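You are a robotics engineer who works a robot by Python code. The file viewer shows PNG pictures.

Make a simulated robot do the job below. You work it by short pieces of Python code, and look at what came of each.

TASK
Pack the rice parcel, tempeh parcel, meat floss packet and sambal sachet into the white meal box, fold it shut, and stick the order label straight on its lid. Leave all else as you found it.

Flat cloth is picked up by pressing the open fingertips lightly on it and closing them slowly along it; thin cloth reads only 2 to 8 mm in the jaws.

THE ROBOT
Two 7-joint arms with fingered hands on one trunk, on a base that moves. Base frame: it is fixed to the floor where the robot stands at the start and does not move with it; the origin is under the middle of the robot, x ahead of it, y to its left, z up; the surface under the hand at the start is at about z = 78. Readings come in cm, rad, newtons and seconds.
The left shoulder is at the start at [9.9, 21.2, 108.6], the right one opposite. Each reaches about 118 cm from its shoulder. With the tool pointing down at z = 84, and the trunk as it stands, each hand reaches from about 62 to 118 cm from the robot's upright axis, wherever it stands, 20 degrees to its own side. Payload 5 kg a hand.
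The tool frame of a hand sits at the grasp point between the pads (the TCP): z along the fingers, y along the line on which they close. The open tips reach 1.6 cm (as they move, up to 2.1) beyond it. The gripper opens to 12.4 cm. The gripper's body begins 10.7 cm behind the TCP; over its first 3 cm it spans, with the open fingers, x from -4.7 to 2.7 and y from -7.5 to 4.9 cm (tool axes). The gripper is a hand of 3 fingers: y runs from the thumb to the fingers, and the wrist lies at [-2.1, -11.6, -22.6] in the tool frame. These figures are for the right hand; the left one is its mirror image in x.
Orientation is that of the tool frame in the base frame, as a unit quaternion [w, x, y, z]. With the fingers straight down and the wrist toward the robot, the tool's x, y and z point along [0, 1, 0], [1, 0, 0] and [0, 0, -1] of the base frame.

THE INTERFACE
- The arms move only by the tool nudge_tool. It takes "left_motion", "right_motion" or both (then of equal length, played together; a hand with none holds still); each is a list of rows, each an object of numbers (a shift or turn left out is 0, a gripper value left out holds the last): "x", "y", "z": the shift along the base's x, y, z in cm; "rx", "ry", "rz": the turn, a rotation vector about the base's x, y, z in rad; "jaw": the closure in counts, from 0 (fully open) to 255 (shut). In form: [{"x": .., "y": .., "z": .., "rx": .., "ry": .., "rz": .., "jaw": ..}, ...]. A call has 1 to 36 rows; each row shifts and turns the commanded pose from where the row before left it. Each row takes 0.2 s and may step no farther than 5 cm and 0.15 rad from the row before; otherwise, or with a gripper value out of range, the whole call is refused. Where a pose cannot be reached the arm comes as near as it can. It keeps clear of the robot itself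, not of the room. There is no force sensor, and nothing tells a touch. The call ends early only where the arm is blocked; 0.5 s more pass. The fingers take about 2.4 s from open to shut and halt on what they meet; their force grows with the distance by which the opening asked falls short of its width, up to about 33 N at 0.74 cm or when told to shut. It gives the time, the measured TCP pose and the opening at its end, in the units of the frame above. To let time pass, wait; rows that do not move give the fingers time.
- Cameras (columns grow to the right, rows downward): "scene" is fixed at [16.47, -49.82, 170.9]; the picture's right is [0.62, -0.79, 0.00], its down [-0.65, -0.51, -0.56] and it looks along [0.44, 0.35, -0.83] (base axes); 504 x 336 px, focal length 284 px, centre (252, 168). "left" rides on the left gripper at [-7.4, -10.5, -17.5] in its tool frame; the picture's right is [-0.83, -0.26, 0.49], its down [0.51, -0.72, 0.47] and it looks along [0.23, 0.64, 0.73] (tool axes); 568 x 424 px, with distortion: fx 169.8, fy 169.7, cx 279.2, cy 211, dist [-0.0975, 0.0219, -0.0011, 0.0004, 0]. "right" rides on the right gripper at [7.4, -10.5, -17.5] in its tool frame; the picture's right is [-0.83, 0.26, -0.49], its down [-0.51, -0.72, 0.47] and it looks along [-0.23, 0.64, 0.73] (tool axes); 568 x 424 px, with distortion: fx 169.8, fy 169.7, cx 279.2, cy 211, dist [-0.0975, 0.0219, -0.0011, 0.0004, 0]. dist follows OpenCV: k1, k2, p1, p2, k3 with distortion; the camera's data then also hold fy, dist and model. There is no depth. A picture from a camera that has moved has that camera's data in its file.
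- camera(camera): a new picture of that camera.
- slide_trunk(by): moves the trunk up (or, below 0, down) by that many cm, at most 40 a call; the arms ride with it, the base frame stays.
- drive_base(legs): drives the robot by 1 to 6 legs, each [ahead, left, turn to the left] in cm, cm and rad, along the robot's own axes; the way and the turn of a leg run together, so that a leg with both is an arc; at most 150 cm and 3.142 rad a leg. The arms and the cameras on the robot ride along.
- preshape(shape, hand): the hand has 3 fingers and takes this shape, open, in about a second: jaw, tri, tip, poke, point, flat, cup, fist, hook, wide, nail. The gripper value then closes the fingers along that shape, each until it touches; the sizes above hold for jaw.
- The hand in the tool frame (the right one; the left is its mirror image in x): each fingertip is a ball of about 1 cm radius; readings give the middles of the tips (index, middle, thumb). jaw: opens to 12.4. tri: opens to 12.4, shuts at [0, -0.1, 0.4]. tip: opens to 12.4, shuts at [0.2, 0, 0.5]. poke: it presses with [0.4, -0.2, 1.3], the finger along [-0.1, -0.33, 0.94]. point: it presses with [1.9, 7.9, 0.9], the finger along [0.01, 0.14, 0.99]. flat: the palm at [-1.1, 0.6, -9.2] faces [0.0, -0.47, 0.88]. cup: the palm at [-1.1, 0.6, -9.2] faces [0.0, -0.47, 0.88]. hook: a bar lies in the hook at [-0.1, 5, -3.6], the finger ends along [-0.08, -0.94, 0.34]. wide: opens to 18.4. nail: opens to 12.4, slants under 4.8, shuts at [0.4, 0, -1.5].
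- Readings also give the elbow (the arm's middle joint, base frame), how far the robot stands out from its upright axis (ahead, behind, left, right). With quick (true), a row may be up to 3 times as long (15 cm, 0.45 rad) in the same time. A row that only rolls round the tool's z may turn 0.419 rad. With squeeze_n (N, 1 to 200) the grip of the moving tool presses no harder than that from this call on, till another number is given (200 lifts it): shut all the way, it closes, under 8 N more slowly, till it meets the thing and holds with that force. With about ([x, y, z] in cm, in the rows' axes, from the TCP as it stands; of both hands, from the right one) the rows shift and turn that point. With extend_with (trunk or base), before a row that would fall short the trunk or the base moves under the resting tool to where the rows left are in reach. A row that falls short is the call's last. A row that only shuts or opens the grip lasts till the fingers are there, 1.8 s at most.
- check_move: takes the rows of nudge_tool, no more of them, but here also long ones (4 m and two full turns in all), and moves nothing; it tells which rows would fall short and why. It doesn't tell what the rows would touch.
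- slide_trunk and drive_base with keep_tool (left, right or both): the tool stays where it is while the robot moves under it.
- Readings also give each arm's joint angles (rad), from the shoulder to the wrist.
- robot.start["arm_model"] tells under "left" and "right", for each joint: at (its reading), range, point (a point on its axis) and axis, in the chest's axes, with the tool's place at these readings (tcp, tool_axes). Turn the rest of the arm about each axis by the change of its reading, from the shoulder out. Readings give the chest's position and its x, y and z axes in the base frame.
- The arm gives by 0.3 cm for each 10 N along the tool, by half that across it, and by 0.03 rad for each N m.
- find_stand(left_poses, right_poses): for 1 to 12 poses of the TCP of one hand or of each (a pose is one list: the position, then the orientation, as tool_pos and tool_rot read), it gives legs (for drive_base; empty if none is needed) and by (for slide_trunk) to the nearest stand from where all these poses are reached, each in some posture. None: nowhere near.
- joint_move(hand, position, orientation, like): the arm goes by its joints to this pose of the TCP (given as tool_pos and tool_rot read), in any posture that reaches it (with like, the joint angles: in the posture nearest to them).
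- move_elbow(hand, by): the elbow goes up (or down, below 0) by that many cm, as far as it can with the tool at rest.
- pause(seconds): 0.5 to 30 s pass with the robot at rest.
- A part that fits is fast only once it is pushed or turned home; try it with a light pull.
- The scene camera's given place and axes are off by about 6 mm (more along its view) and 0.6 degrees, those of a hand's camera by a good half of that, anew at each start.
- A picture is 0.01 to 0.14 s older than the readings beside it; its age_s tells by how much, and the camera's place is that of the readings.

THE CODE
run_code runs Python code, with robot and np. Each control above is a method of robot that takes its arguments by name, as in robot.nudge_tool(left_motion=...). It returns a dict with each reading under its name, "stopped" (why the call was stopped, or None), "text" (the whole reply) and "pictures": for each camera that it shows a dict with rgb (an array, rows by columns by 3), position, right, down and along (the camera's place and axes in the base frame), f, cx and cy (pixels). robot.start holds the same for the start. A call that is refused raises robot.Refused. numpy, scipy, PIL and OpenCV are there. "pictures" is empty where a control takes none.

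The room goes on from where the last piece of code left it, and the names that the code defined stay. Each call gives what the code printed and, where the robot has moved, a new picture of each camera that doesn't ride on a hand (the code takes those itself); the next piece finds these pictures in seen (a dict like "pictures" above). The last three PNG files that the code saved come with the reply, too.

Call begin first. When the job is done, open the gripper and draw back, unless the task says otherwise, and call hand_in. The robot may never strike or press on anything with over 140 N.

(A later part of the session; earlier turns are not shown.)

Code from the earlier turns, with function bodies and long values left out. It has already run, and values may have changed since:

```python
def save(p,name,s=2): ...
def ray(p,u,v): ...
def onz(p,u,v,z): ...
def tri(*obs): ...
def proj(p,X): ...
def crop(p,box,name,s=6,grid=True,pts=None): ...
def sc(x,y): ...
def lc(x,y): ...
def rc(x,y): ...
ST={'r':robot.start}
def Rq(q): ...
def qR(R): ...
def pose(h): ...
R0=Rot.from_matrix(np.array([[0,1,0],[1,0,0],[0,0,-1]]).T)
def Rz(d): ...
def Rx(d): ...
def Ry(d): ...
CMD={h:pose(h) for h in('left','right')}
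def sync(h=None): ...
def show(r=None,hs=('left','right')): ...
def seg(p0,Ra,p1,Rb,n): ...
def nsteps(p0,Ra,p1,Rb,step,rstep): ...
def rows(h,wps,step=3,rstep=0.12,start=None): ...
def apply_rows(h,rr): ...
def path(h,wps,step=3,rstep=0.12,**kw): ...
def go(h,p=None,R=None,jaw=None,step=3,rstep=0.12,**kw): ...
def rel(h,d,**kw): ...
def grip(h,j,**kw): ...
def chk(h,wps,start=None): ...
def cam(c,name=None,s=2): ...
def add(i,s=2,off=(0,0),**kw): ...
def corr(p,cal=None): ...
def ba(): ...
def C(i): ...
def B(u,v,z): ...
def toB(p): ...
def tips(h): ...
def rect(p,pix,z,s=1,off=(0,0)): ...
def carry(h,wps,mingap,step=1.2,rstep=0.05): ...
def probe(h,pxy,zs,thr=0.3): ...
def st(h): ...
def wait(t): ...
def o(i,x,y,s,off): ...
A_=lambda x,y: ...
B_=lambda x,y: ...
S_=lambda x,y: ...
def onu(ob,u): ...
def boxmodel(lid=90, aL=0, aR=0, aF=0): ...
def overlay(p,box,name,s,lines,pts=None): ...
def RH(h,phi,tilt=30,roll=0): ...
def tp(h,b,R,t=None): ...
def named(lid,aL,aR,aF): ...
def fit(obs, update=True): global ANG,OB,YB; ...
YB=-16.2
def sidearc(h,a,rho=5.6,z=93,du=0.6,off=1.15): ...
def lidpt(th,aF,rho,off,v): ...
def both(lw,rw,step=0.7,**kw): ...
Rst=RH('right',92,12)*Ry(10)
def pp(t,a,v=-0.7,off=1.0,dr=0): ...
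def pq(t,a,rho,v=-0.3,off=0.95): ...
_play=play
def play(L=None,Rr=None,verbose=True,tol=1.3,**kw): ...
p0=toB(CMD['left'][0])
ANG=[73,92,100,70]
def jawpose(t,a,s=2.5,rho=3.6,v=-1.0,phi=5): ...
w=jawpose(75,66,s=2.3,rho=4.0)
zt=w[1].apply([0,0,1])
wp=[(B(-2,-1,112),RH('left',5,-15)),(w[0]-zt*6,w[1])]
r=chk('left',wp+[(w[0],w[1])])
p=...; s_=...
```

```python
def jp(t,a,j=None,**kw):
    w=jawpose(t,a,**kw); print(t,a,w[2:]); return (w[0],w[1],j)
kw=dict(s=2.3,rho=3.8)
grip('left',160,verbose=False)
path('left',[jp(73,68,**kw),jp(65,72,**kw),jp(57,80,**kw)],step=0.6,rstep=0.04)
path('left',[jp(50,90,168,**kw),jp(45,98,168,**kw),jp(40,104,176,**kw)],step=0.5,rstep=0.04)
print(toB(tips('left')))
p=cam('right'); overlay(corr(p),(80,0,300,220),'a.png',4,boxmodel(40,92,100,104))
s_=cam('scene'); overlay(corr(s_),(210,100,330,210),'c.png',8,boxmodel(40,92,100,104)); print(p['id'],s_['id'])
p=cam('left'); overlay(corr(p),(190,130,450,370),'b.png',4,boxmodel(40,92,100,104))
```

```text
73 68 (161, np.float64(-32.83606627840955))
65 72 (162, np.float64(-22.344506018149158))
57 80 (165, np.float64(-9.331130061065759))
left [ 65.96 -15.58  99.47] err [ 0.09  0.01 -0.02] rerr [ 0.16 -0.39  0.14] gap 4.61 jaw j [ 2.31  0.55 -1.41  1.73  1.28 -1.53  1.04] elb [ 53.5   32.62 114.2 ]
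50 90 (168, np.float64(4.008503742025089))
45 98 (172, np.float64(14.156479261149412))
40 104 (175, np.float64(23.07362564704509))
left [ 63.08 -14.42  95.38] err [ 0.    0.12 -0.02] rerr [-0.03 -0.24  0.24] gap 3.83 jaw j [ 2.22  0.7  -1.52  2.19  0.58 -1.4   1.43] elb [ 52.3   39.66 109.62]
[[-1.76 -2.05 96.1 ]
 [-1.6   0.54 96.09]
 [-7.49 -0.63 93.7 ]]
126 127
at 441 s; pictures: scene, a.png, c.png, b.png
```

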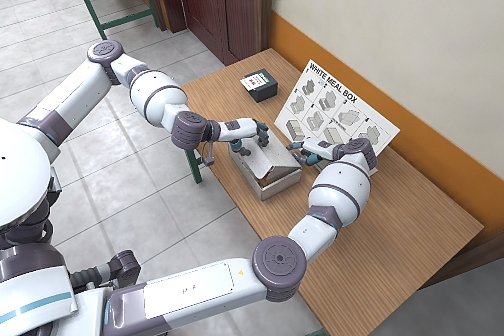

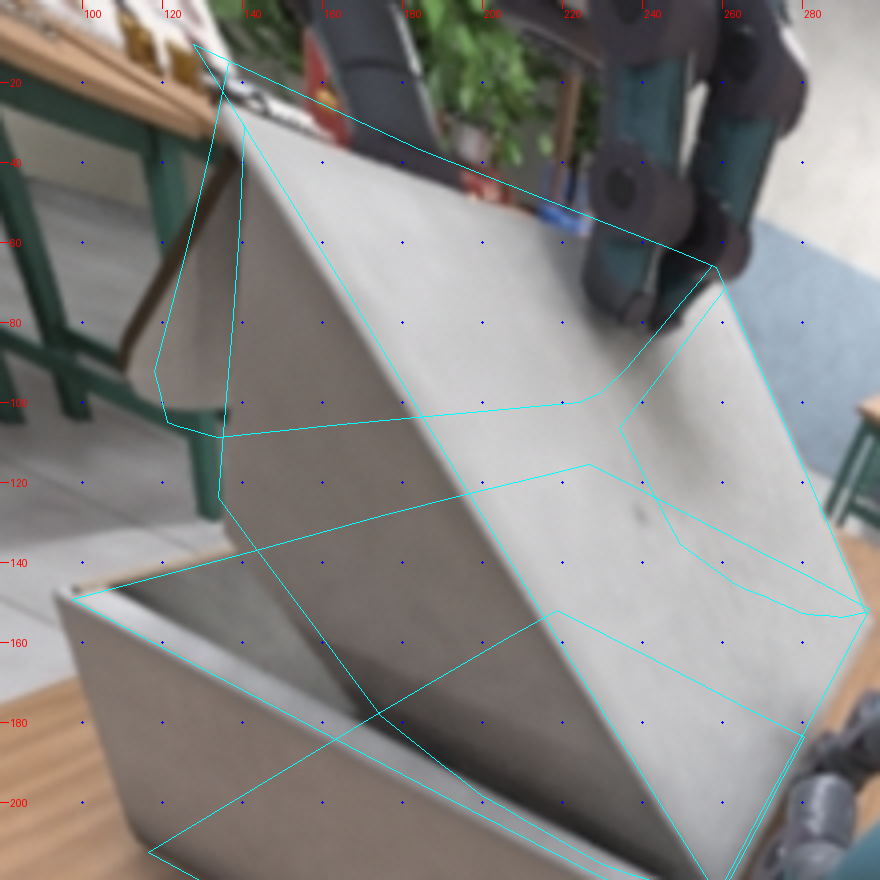

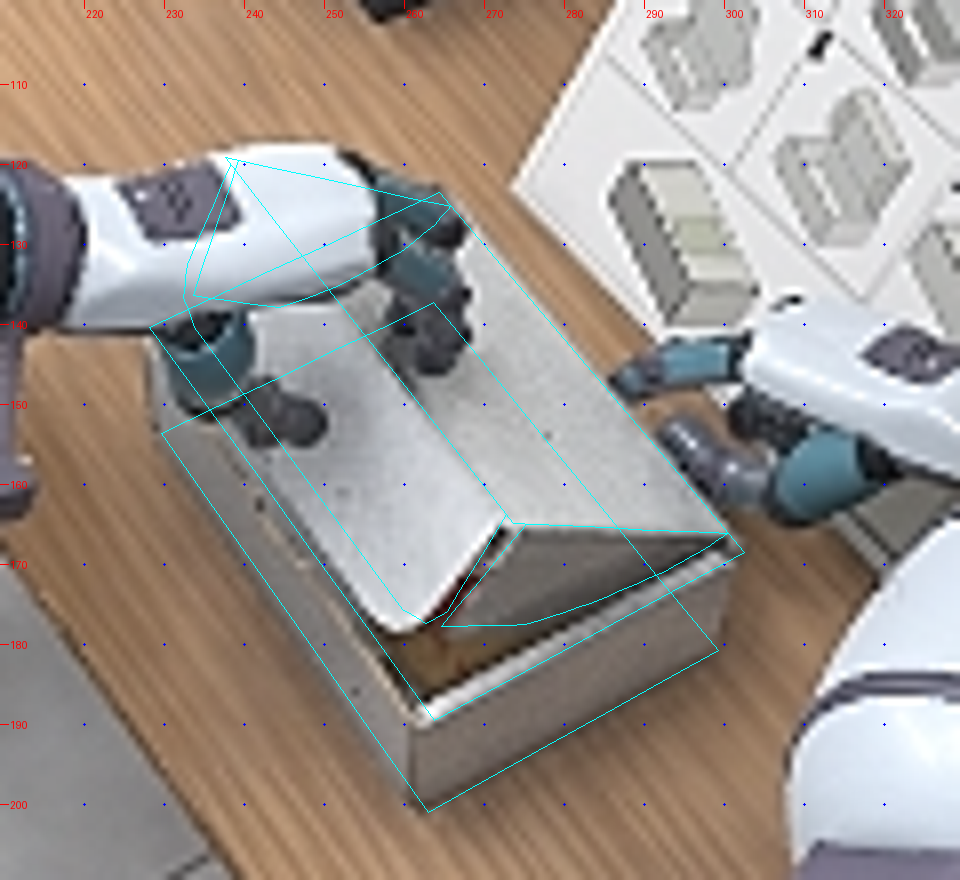

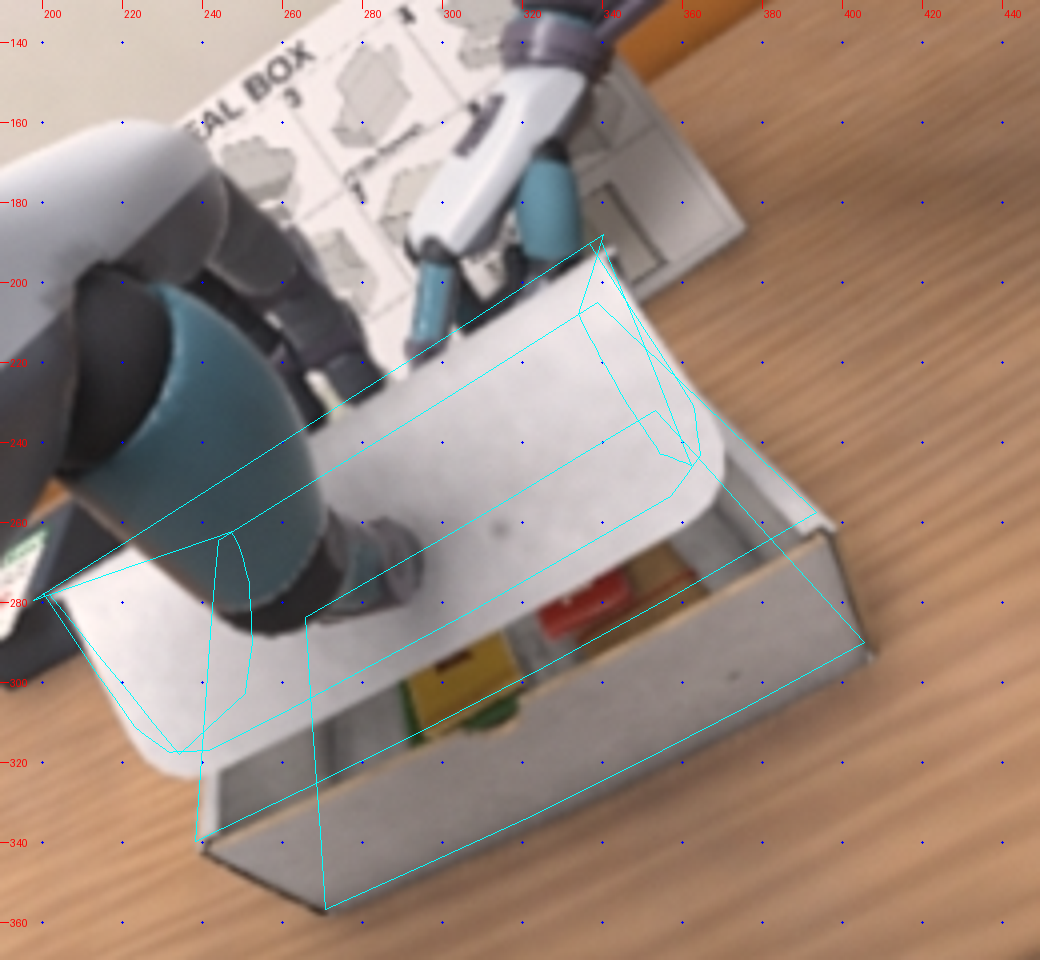

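```python
def jq(t,a=104,sh=0.0,j=None):
    w=jawpose(t,a,s=2.3,rho=3.8); tt=np.radians(t); e=Rz(YB).apply([-np.cos(tt),0,np.sin(tt)])
    return (w[0]-e*sh,w[1],j)
path('left',[jq(38,sh=0.5),jq(34,sh=0.8)],step=0.3,rstep=0.03)
print(toB(tips('left')))
p=cam('right'); overlay(corr(p),(80,20,220,180),'a.png',6,boxmodel(33,92,100,109))
s_=cam('scene'); overlay(corr(s_),(210,100,330,210),'c.png',8,boxmodel(33,92,100,109)); print(p['id'],s_['id'])
p=cam('left'); overlay(corr(p),(190,130,450,370),'b.png',4,boxmodel(33,92,100,109))
```

```text
left [ 62.7  -14.41  93.7 ] err [-0.2   0.06  0.11] rerr [ 0.01 -0.05  0.1 ] gap 4.09 jaw j [ 2.16  0.72 -1.55  2.23  0.4  -1.4   1.48] elb [ 52.03  40.45 107.55]
[[-2.22 -1.93 94.74]
 [-2.05  0.41 94.69]
 [-7.38 -0.75 91.9 ]]
129 130
at 443 s; pictures: scene, a.png, c.png, b.png
```

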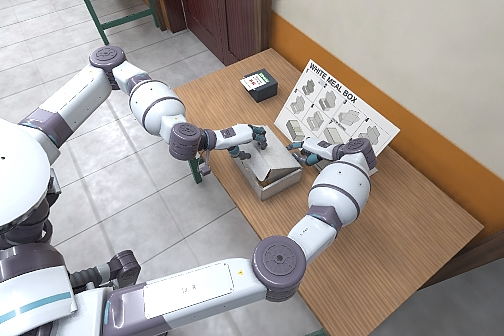

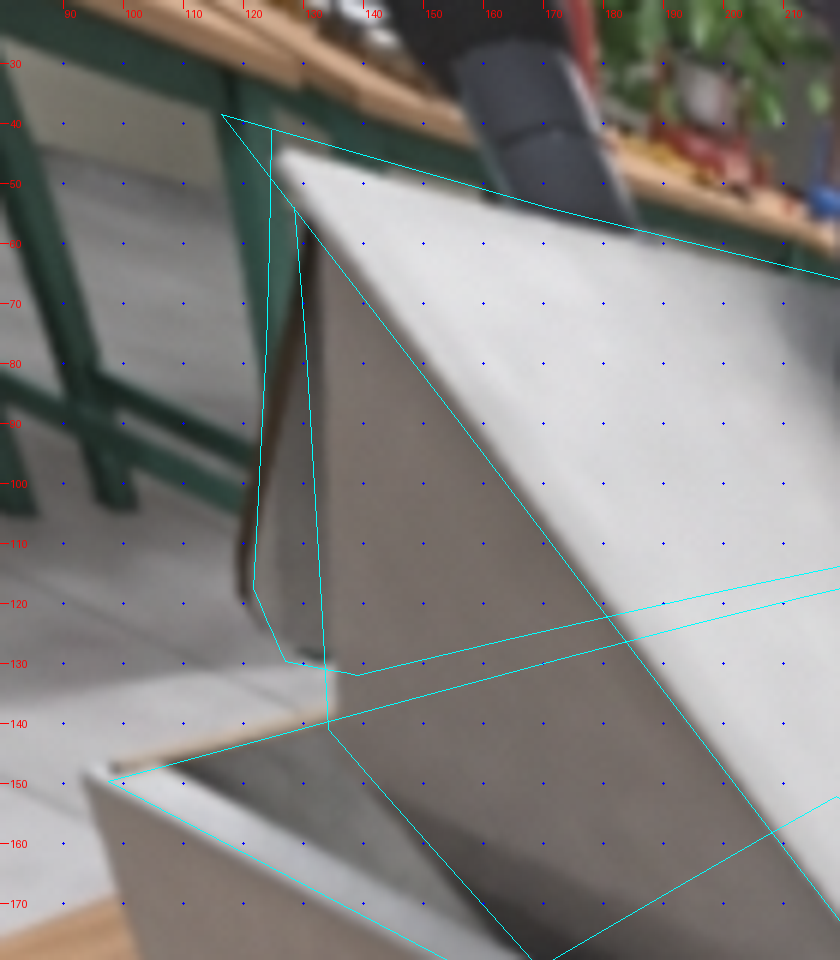

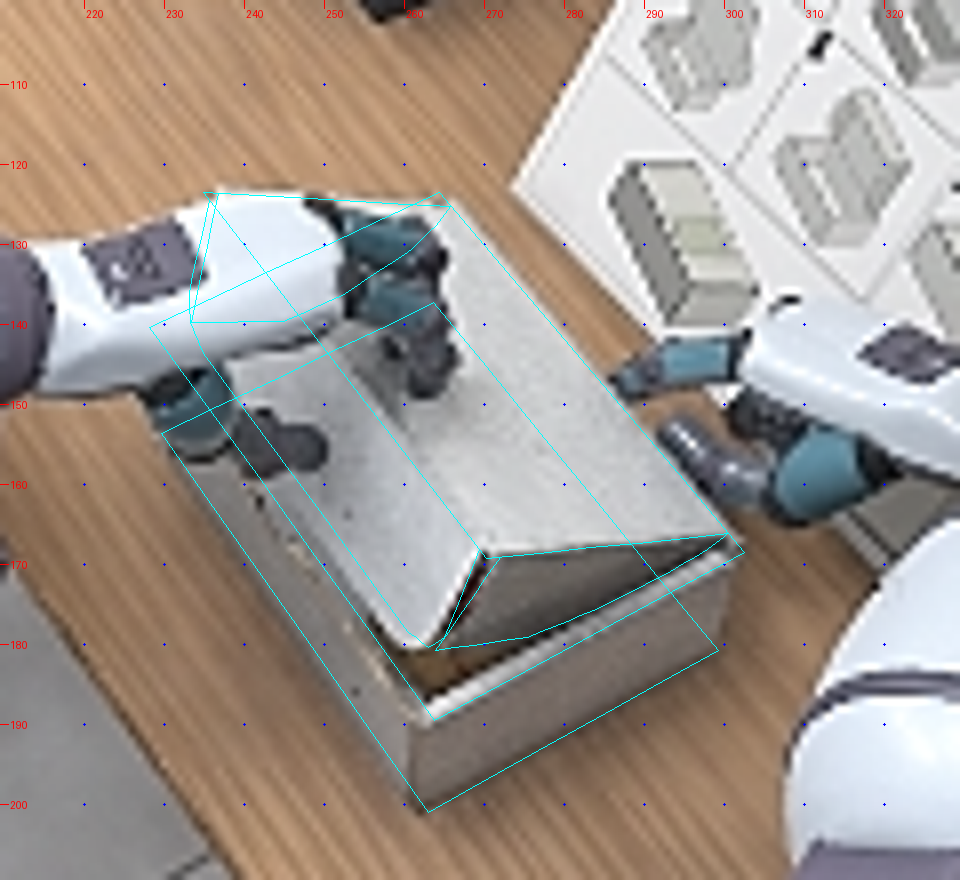

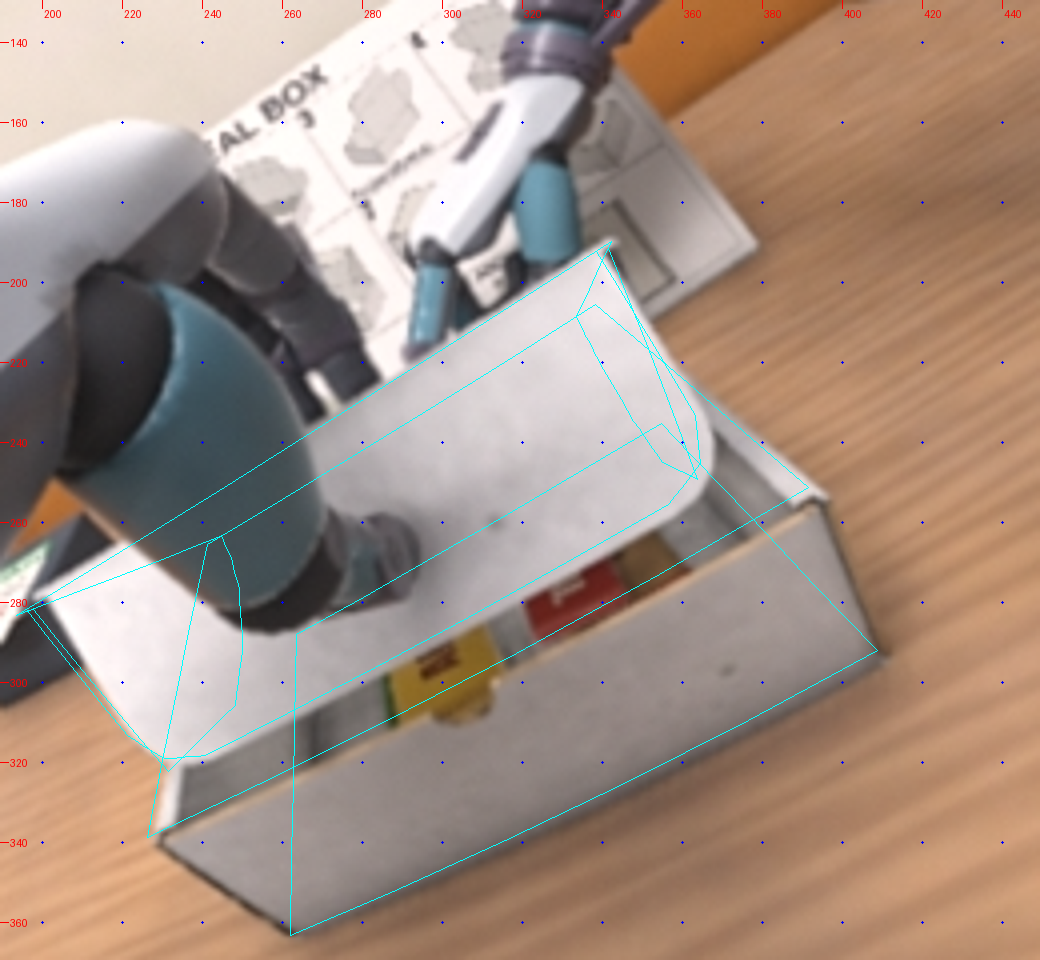

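```python
path('left',[jq(29.5,sh=0.9)],step=0.3,rstep=0.03)
p=cam('right'); crop(p,(80,50,190,190),'a.png',8)
p=cam('left'); crop(p,(200,200,430,370),'b.png',5)
s_=cam('scene'); crop(s_,(220,125,290,205),'c.png',12)
```

```text
left [ 62.41 -14.16  92.58] err [-0.09  0.16  0.07] rerr [-0.19 -0.16  0.03] gap 3.66 jaw j [ 2.13  0.72 -1.59  2.26  0.25 -1.41  1.53] elb [ 51.87  40.74 105.96]
at 444 s; pictures: scene, a.png, b.png, c.png
```

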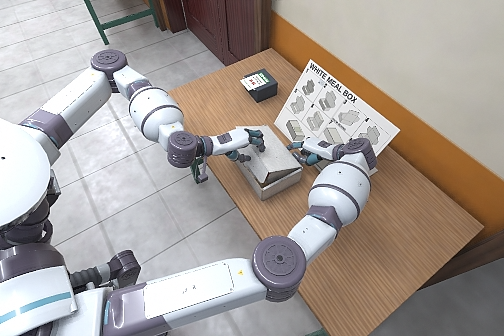

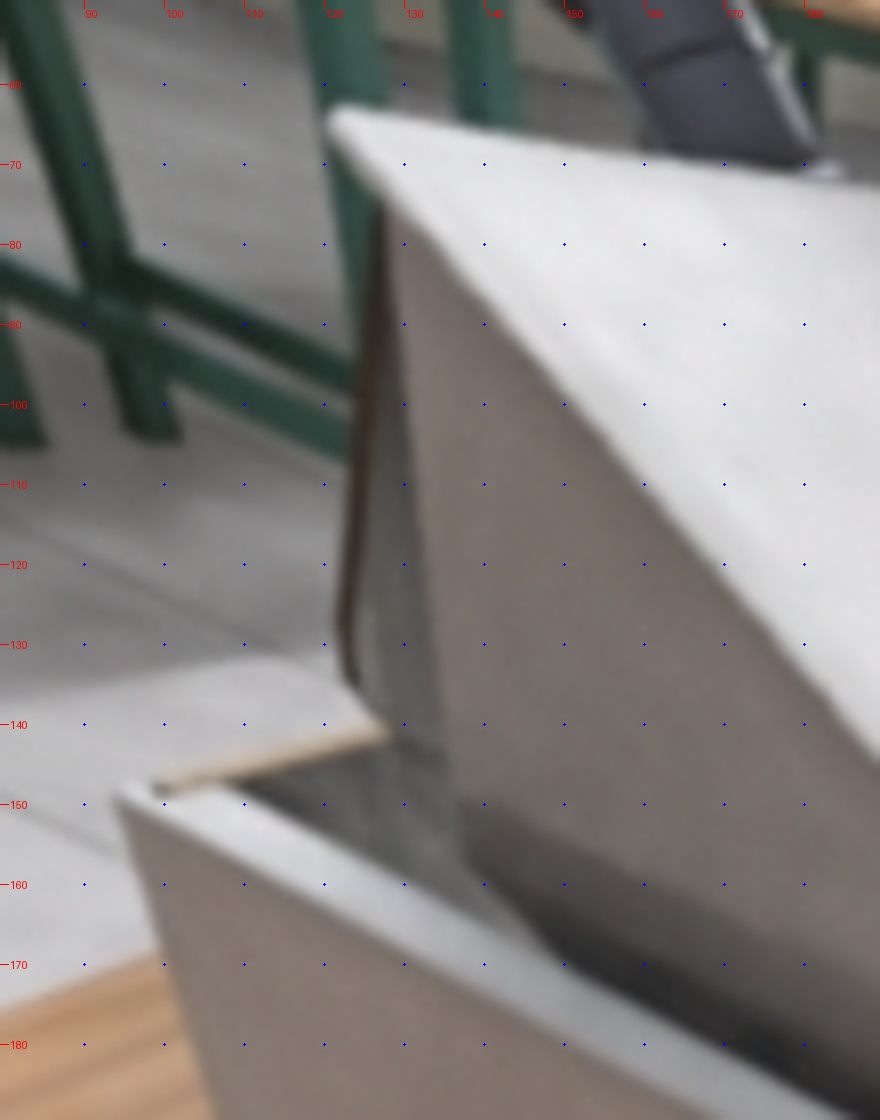

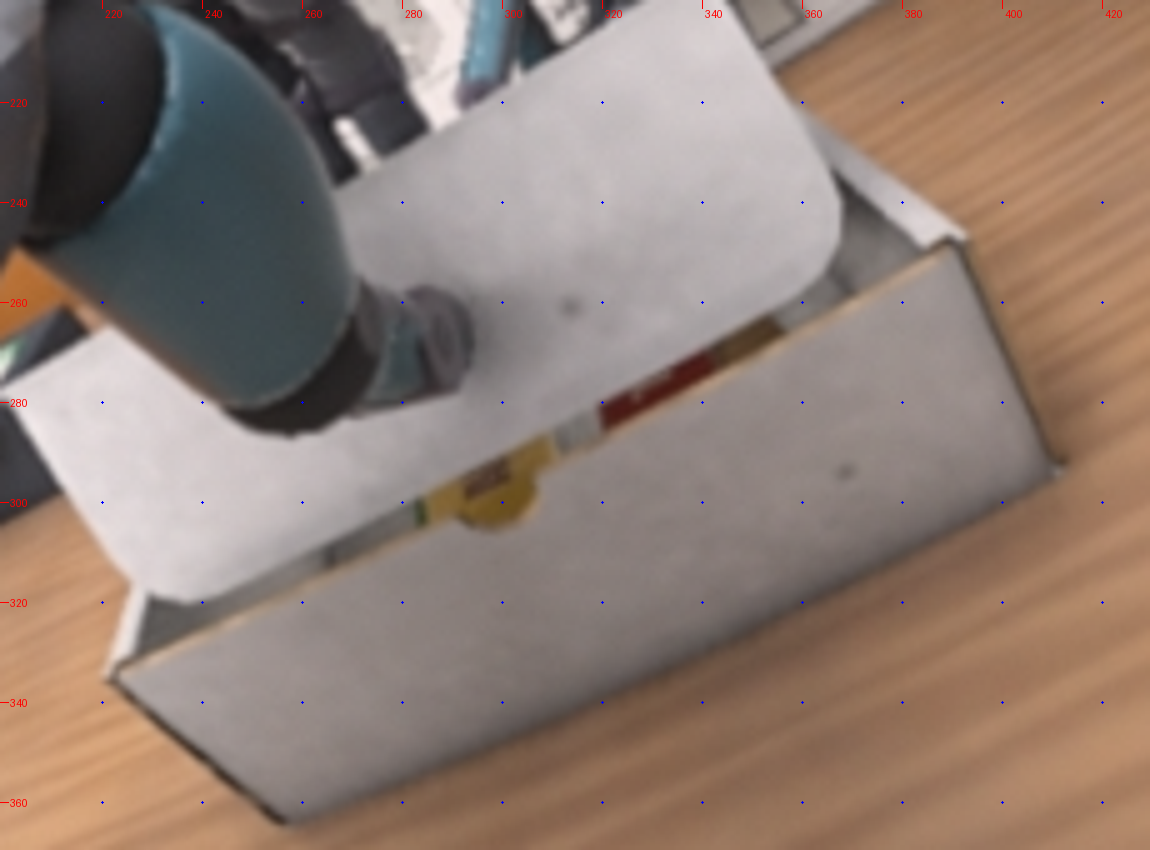

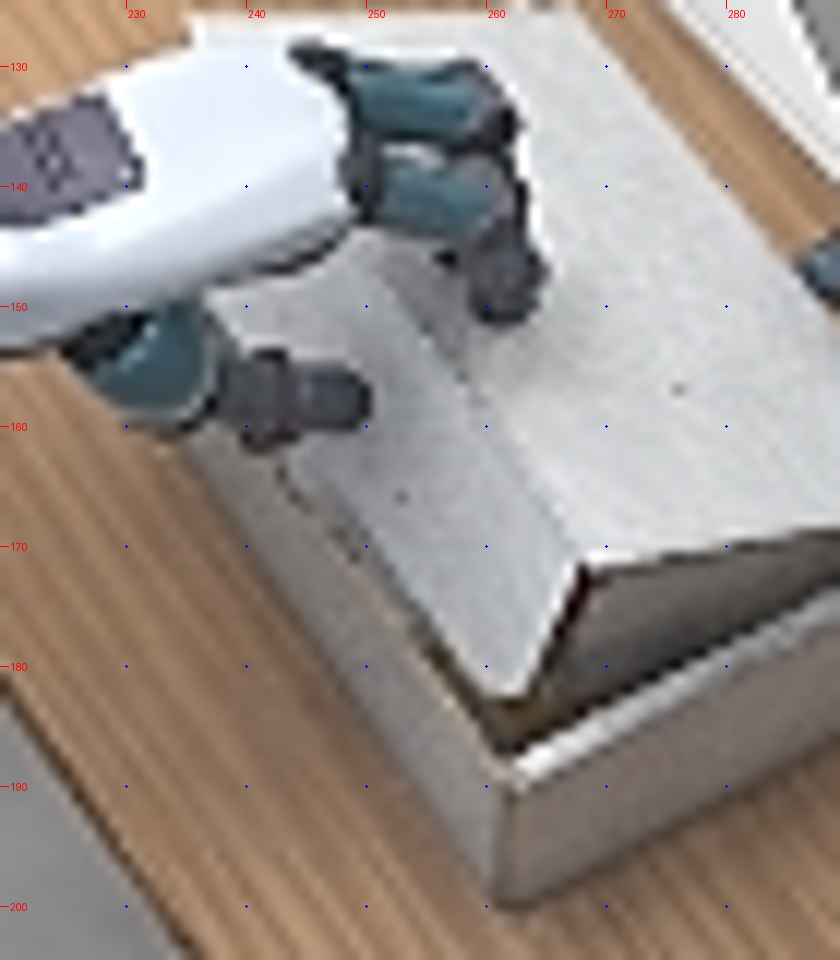

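```python
path('left',[jq(25,sh=0.85),jq(19.5,sh=0.55)],step=0.3,rstep=0.03)
print(toB(tips('left')))
p=cam('right'); crop(p,(80,50,300,240),'a.png',4)
p=cam('left'); crop(p,(190,170,430,370),'b.png',4)
```

```text
left [ 61.38 -13.75  90.41] err [-0.03  0.16  0.17] rerr [-0.24  0.06 -0.11] gap 3.76 jaw j [ 2.05  0.73 -1.67  2.31 -0.06 -1.44  1.62] elb [ 51.05  41.14 102.29]
[[-4.02 -1.88 92.02]
 [-3.81  0.55 91.96]
 [-8.26 -0.66 88.19]]
at 446 s; pictures: scene, a.png, b.png
```

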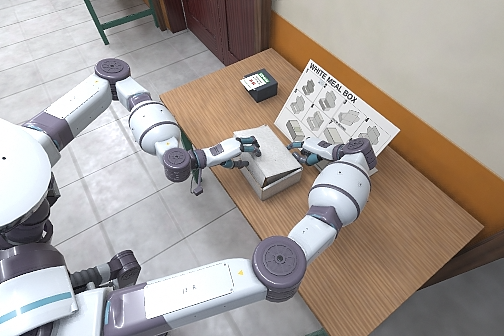

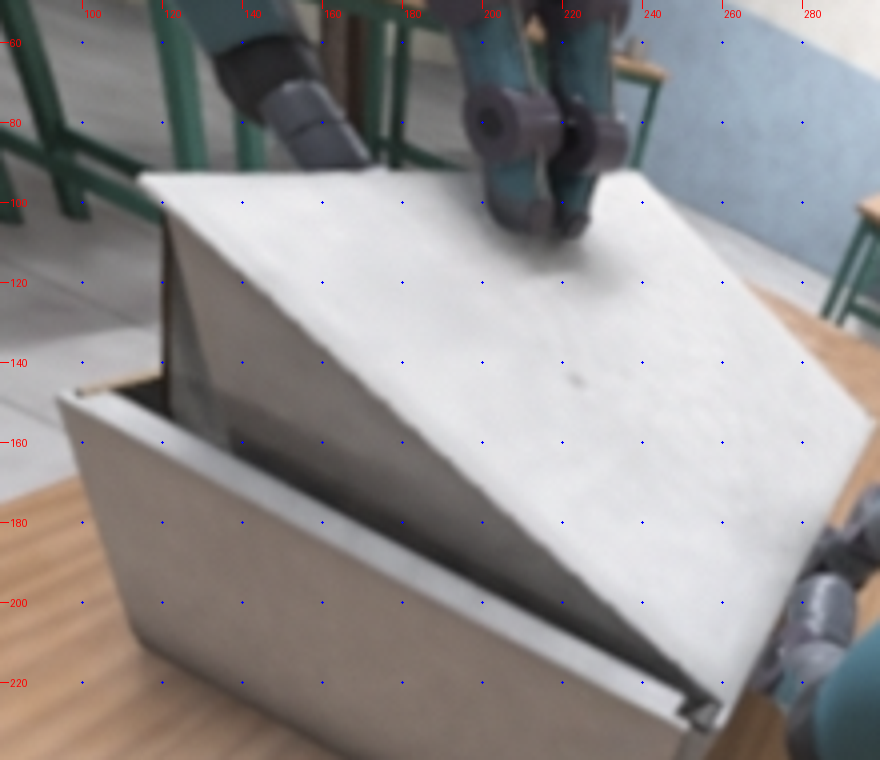

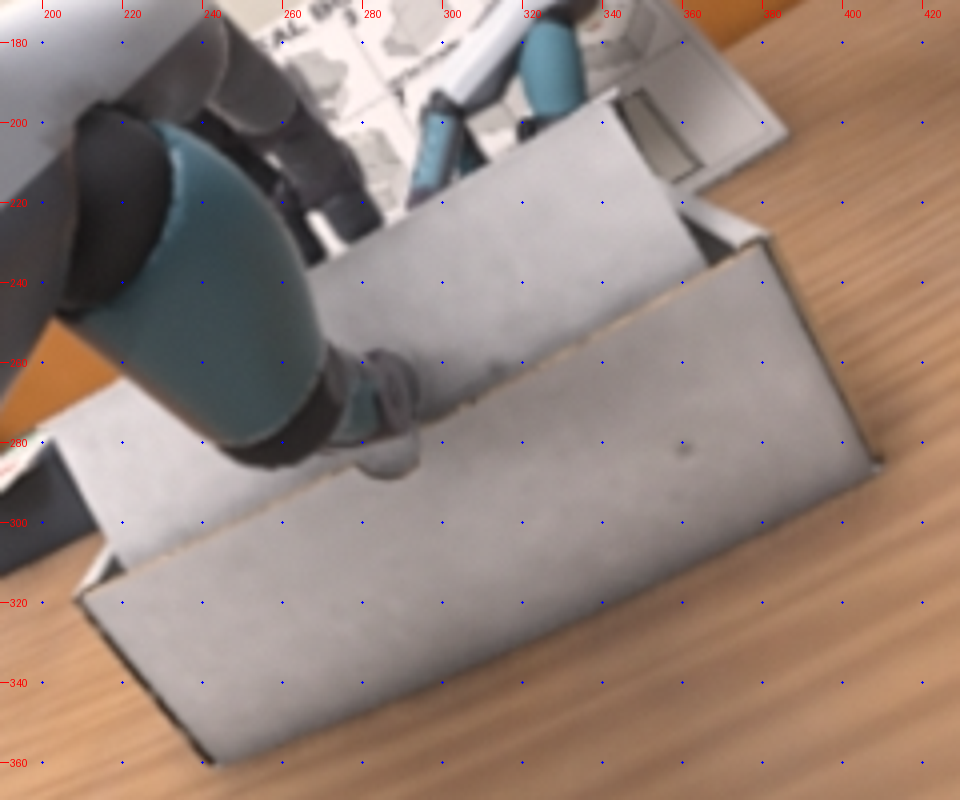

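```python
ft=np.array(ST['r']['left_fingertips']); FT=(ft[0]+ft[1])/2; print(FT)
F0=toB(pose('left')[0]+pose('left')[1].apply(FT)); print(F0)
off_=CMD['left'][0]-pose('left')[0]
def fp(b,tilt): R=RH('left',5,tilt); return (B(*b)-R.apply(FT),R)
path('left',[fp(F0+[-0.3,0,0.1],36),fp(F0+[-0.6,0,0.15],22),fp(F0+[-0.7,0,0.2],6)],step=0.5,rstep=0.05)
print(toB(tips('left')))
def Fth(t,s=2.7):
    tt=np.radians(t); return lidpt(t,90,0,0,F0[1])-s*np.array([-np.cos(tt),0,np.sin(tt)])+0.95*np.array([np.sin(tt),0,np.cos(tt)])
path('left',[fp(Fth(t),6) for t in(16,12,8,4)],step=0.4)
print(toB(tips('left')))
p=cam('right'); crop(p,(80,50,300,240),'a.png',4)
p=cam('left'); crop(p,(190,130,430,370),'b.png',4)
```

```text
[0.38 2.86 0.54]
[-3.92 -0.66 91.99]
left [ 60.27 -13.23  92.36] err [-0.04  0.08 -0.07] rerr [-0.11 -0.21 -0.11] gap 3.78 jaw j [ 2.24  0.68 -1.5   2.12  0.92 -1.44  1.32] elb [ 52.63  38.63 110.53]
[[ -4.77  -1.83  92.16]
 [ -4.59   0.61  92.12]
 [-10.45  -0.4   91.59]]
left [ 59.72 -12.91  88.41] err [-0.08  0.21 -0.25] rerr [-0.21 -0.27  0.04] gap 3.83 jaw j [ 2.2   0.69 -1.53  2.14  0.85 -1.42  1.36] elb [ 52.25  39.24 108.02]
[[ -5.39  -1.71  88.21]
 [ -5.22   0.73  88.17]
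 [-11.07  -0.3   87.64]]
at 452 s; pictures: scene, a.png, b.png
```

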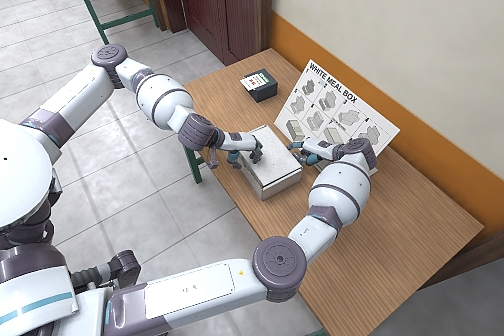

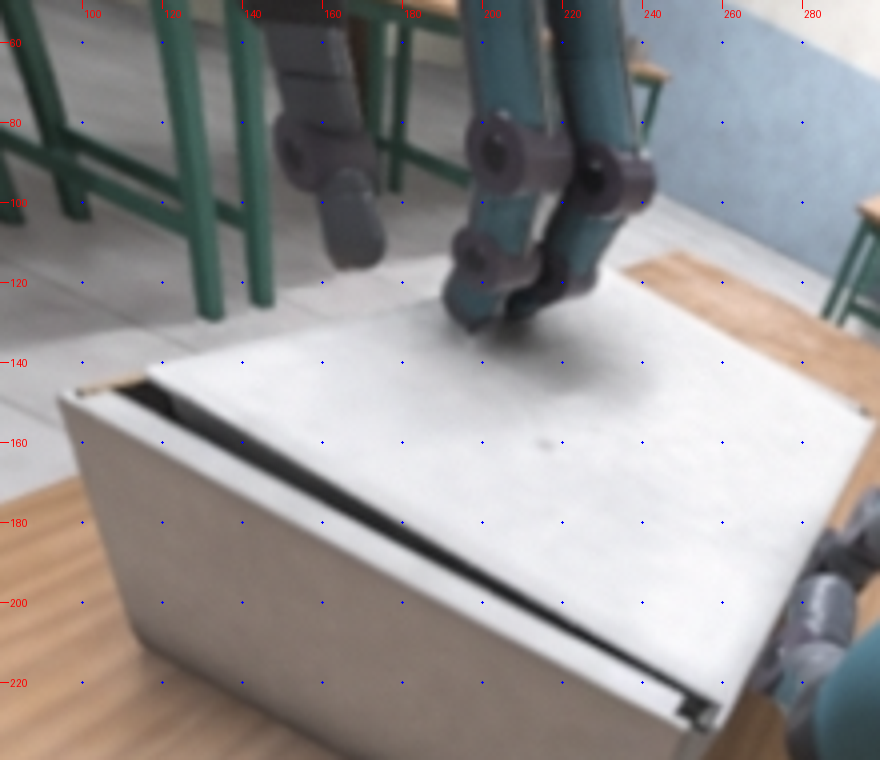

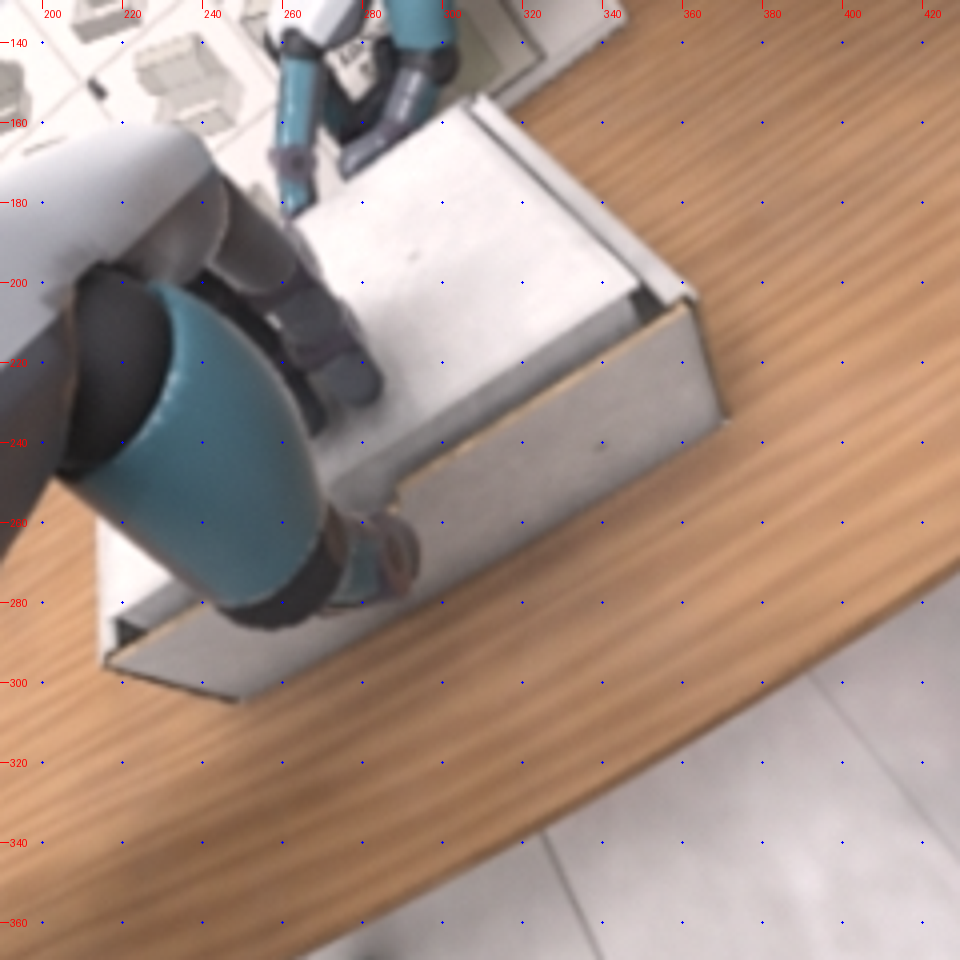

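```python
for z in (87.9,87.6,87.3,87.0,86.7):
    w=fp((-5.3,F0[1],z),6); go('left',*w,step=0.4,verbose=False); e=pose('left')[0]-CMD['left'][0]; print(z,e,tips('left')[:,2])
    if e[2]>0.12: break
wait(4)
p=cam('right'); crop(p,(80,100,300,250),'a.png',5)
rel('left',[0,0,1.5],step=0.3,verbose=False); rel('left',[0,0,3],step=1); wait(2)
p=cam('right'); crop(p,(80,100,300,250),'b.png',5)
p=cam('left'); crop(p,(190,130,430,370),'c.png',4)
```

```text
87.9 [-0.03  0.12 -0.15] [87.78 87.74 87.21]
87.6 [-0.07  0.14 -0.  ] [87.63 87.59 87.06]
87.3 [ 0.    0.23 -0.03] [87.33 87.27 86.72]
87.0 [0.06 0.3  0.2 ] [87.27 87.2  86.64]
left [ 59.63 -12.93  91.66] err [-0.04  0.14 -0.07] rerr [-0.14 -0.36 -0.11] gap 3.9 jaw j [ 2.23  0.69 -1.5   2.14  0.9  -1.44  1.34] elb [ 52.64  39.18 109.75]
at 463 s; pictures: scene, a.png, b.png, c.png
```

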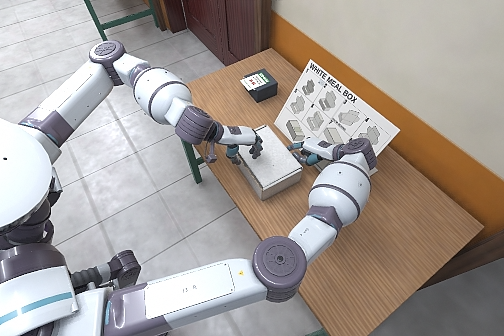

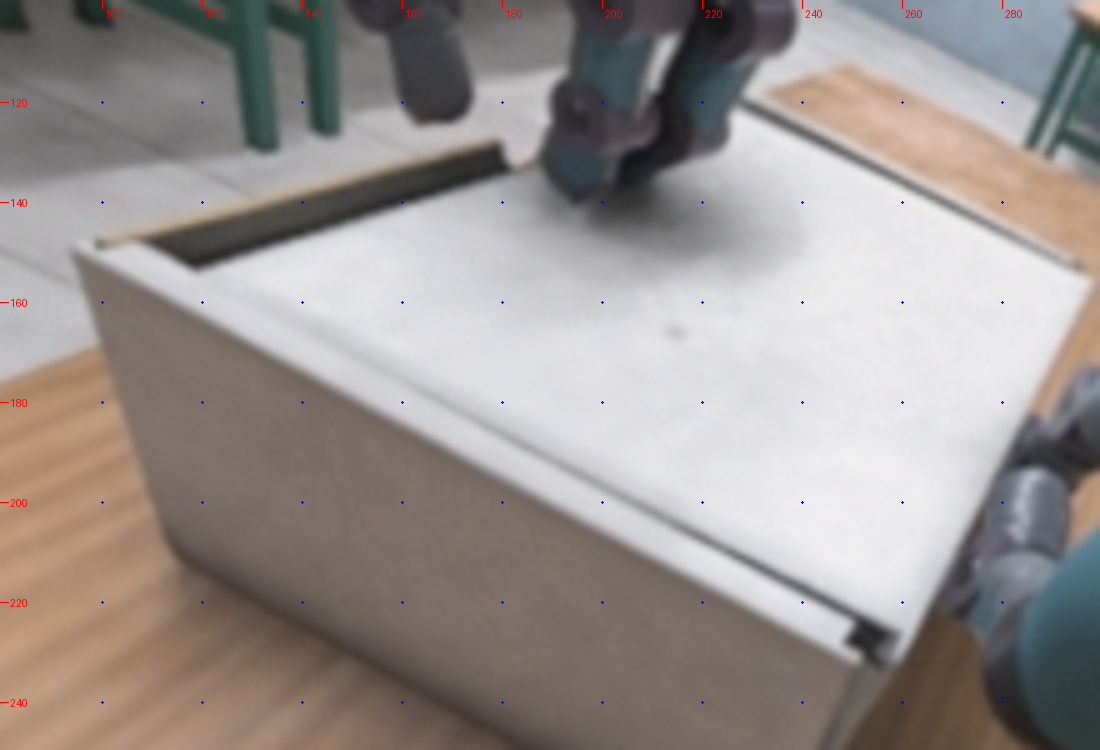

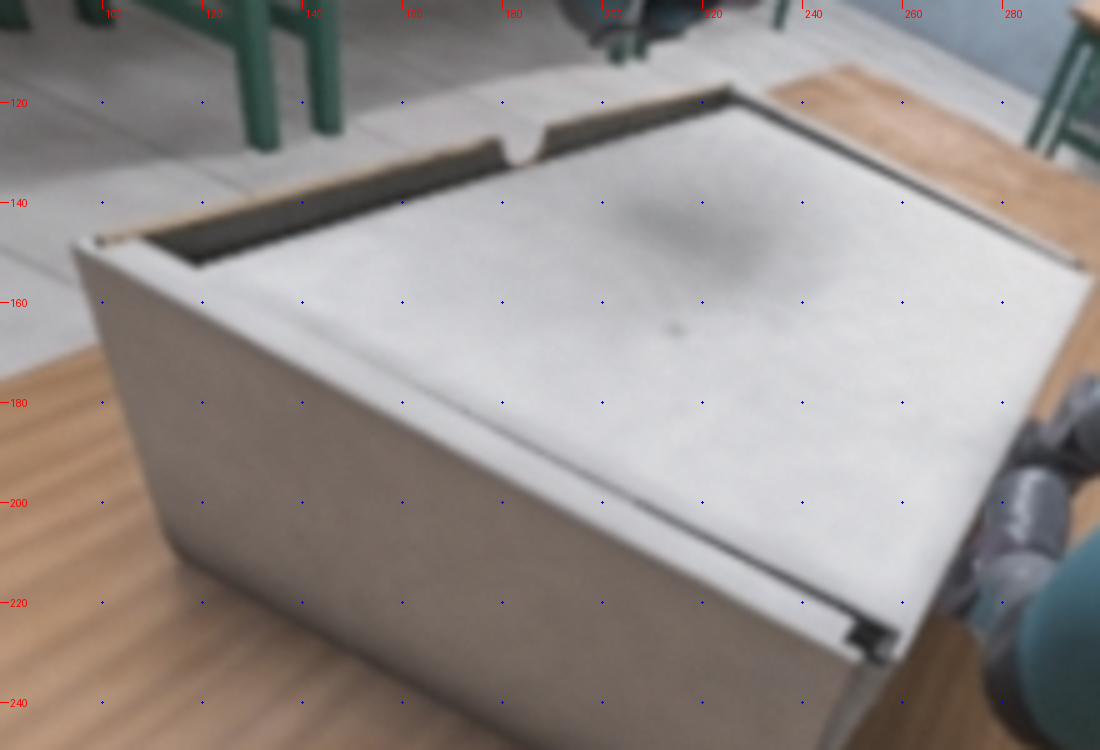

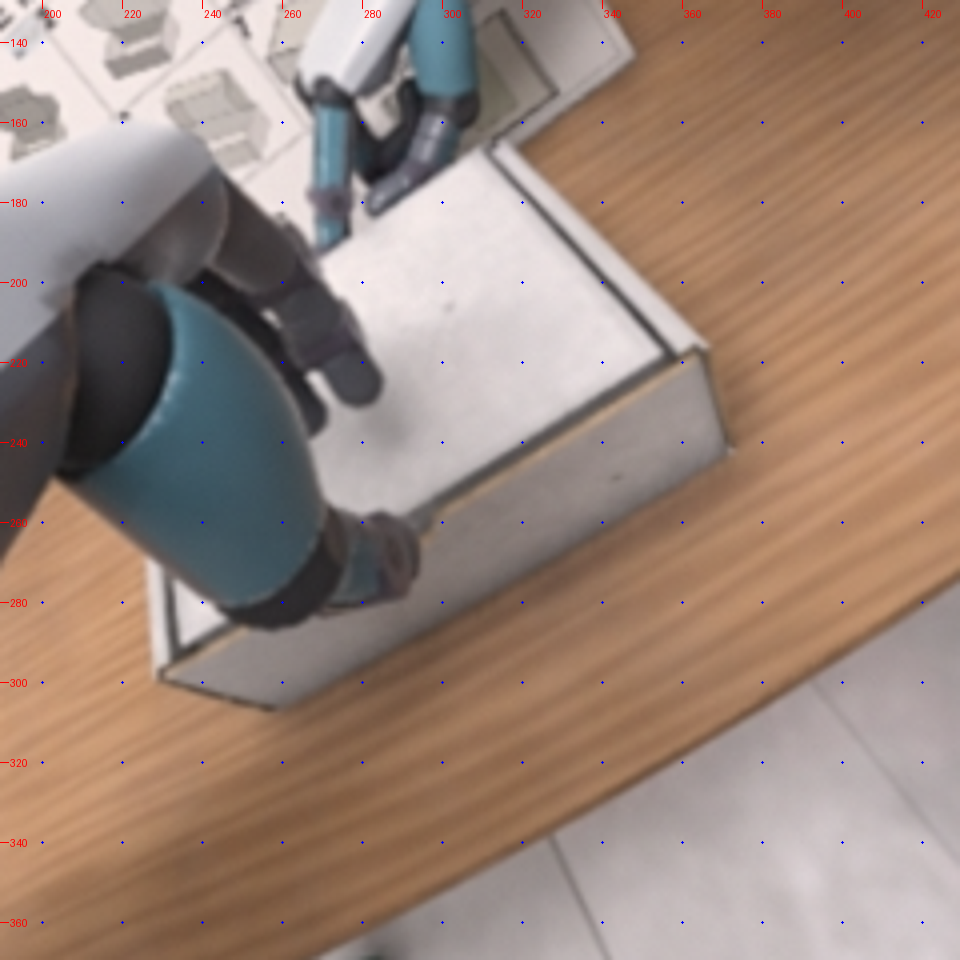

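```python
ANG=[-1.5,92,100,88]
sync()
path('right',[tp('right',(10.3,-1,84.5),Rst),tp('right',(10,-3,91),Rst),tp('right',(4,-18,96),RH('right',75,15)),tp('right',(-2,-26,97),RH('right',55,10))],step=2.5)
cam('right','c.png')
grip('left',120)
v1=((86,27,95),Rz(-20)*R0*Rx(-25))
v2=((99,33,91),Rz(-65)*R0*Rx(-15))
wp=[(B(-8,5,98),None),(B(-4,25,98),Rz(-25)*R0*Rx(-15)),v1]
r=chk('left',wp+[v2])
if 'every row' in r['text']:
    path('left',wp); p=cam('left','a.png'); print(p['id'])
    go('left',*v2); p=cam('left','b.png'); print(p['id'])
```

```text
right [ 51.51 -44.94  95.75] err [ 0.03 -0.08  0.12] rerr [ 0.16  0.11 -0.13] gap 11.89 point j [ 2.45  1.28 -1.71  1.85  1.99 -0.87 -0.44] elb [ -3.39 -63.94 112.32]
left [ 59.65 -12.93  91.65] err [-0.01  0.01  0.01] rerr [0. 0. 0.] gap 6.32 jaw j [ 2.22  0.69 -1.5   2.14  0.9  -1.44  1.34] elb [ 52.31  39.02 109.83]
every row is in reach
left fingertips at the last pose, as now bent (base frame): [[100.0, 28.8, 91.6], [102.2, 29.9, 91.6], [97.2, 36.7, 89.5]]
left [85.92 27.09 94.86] err [-0.08  0.09 -0.14] rerr [-0.15  0.25  0.19] gap 6.36 jaw j [ 2.12  1.35 -1.44  1.81  0.96 -0.68  0.71] elb [ 34.22  63.87 107.84]
143
left [98.85 32.76 91.02] err [-0.15 -0.24  0.02] rerr [-0.18 -0.09  0.3 ] gap 6.35 jaw j [ 2.12  0.85 -1.28  0.57  2.18 -1.27 -1.22] elb [ 49.26  46.14 106.86]
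144
at 474 s; pictures: scene, c.png, a.png, b.png
```

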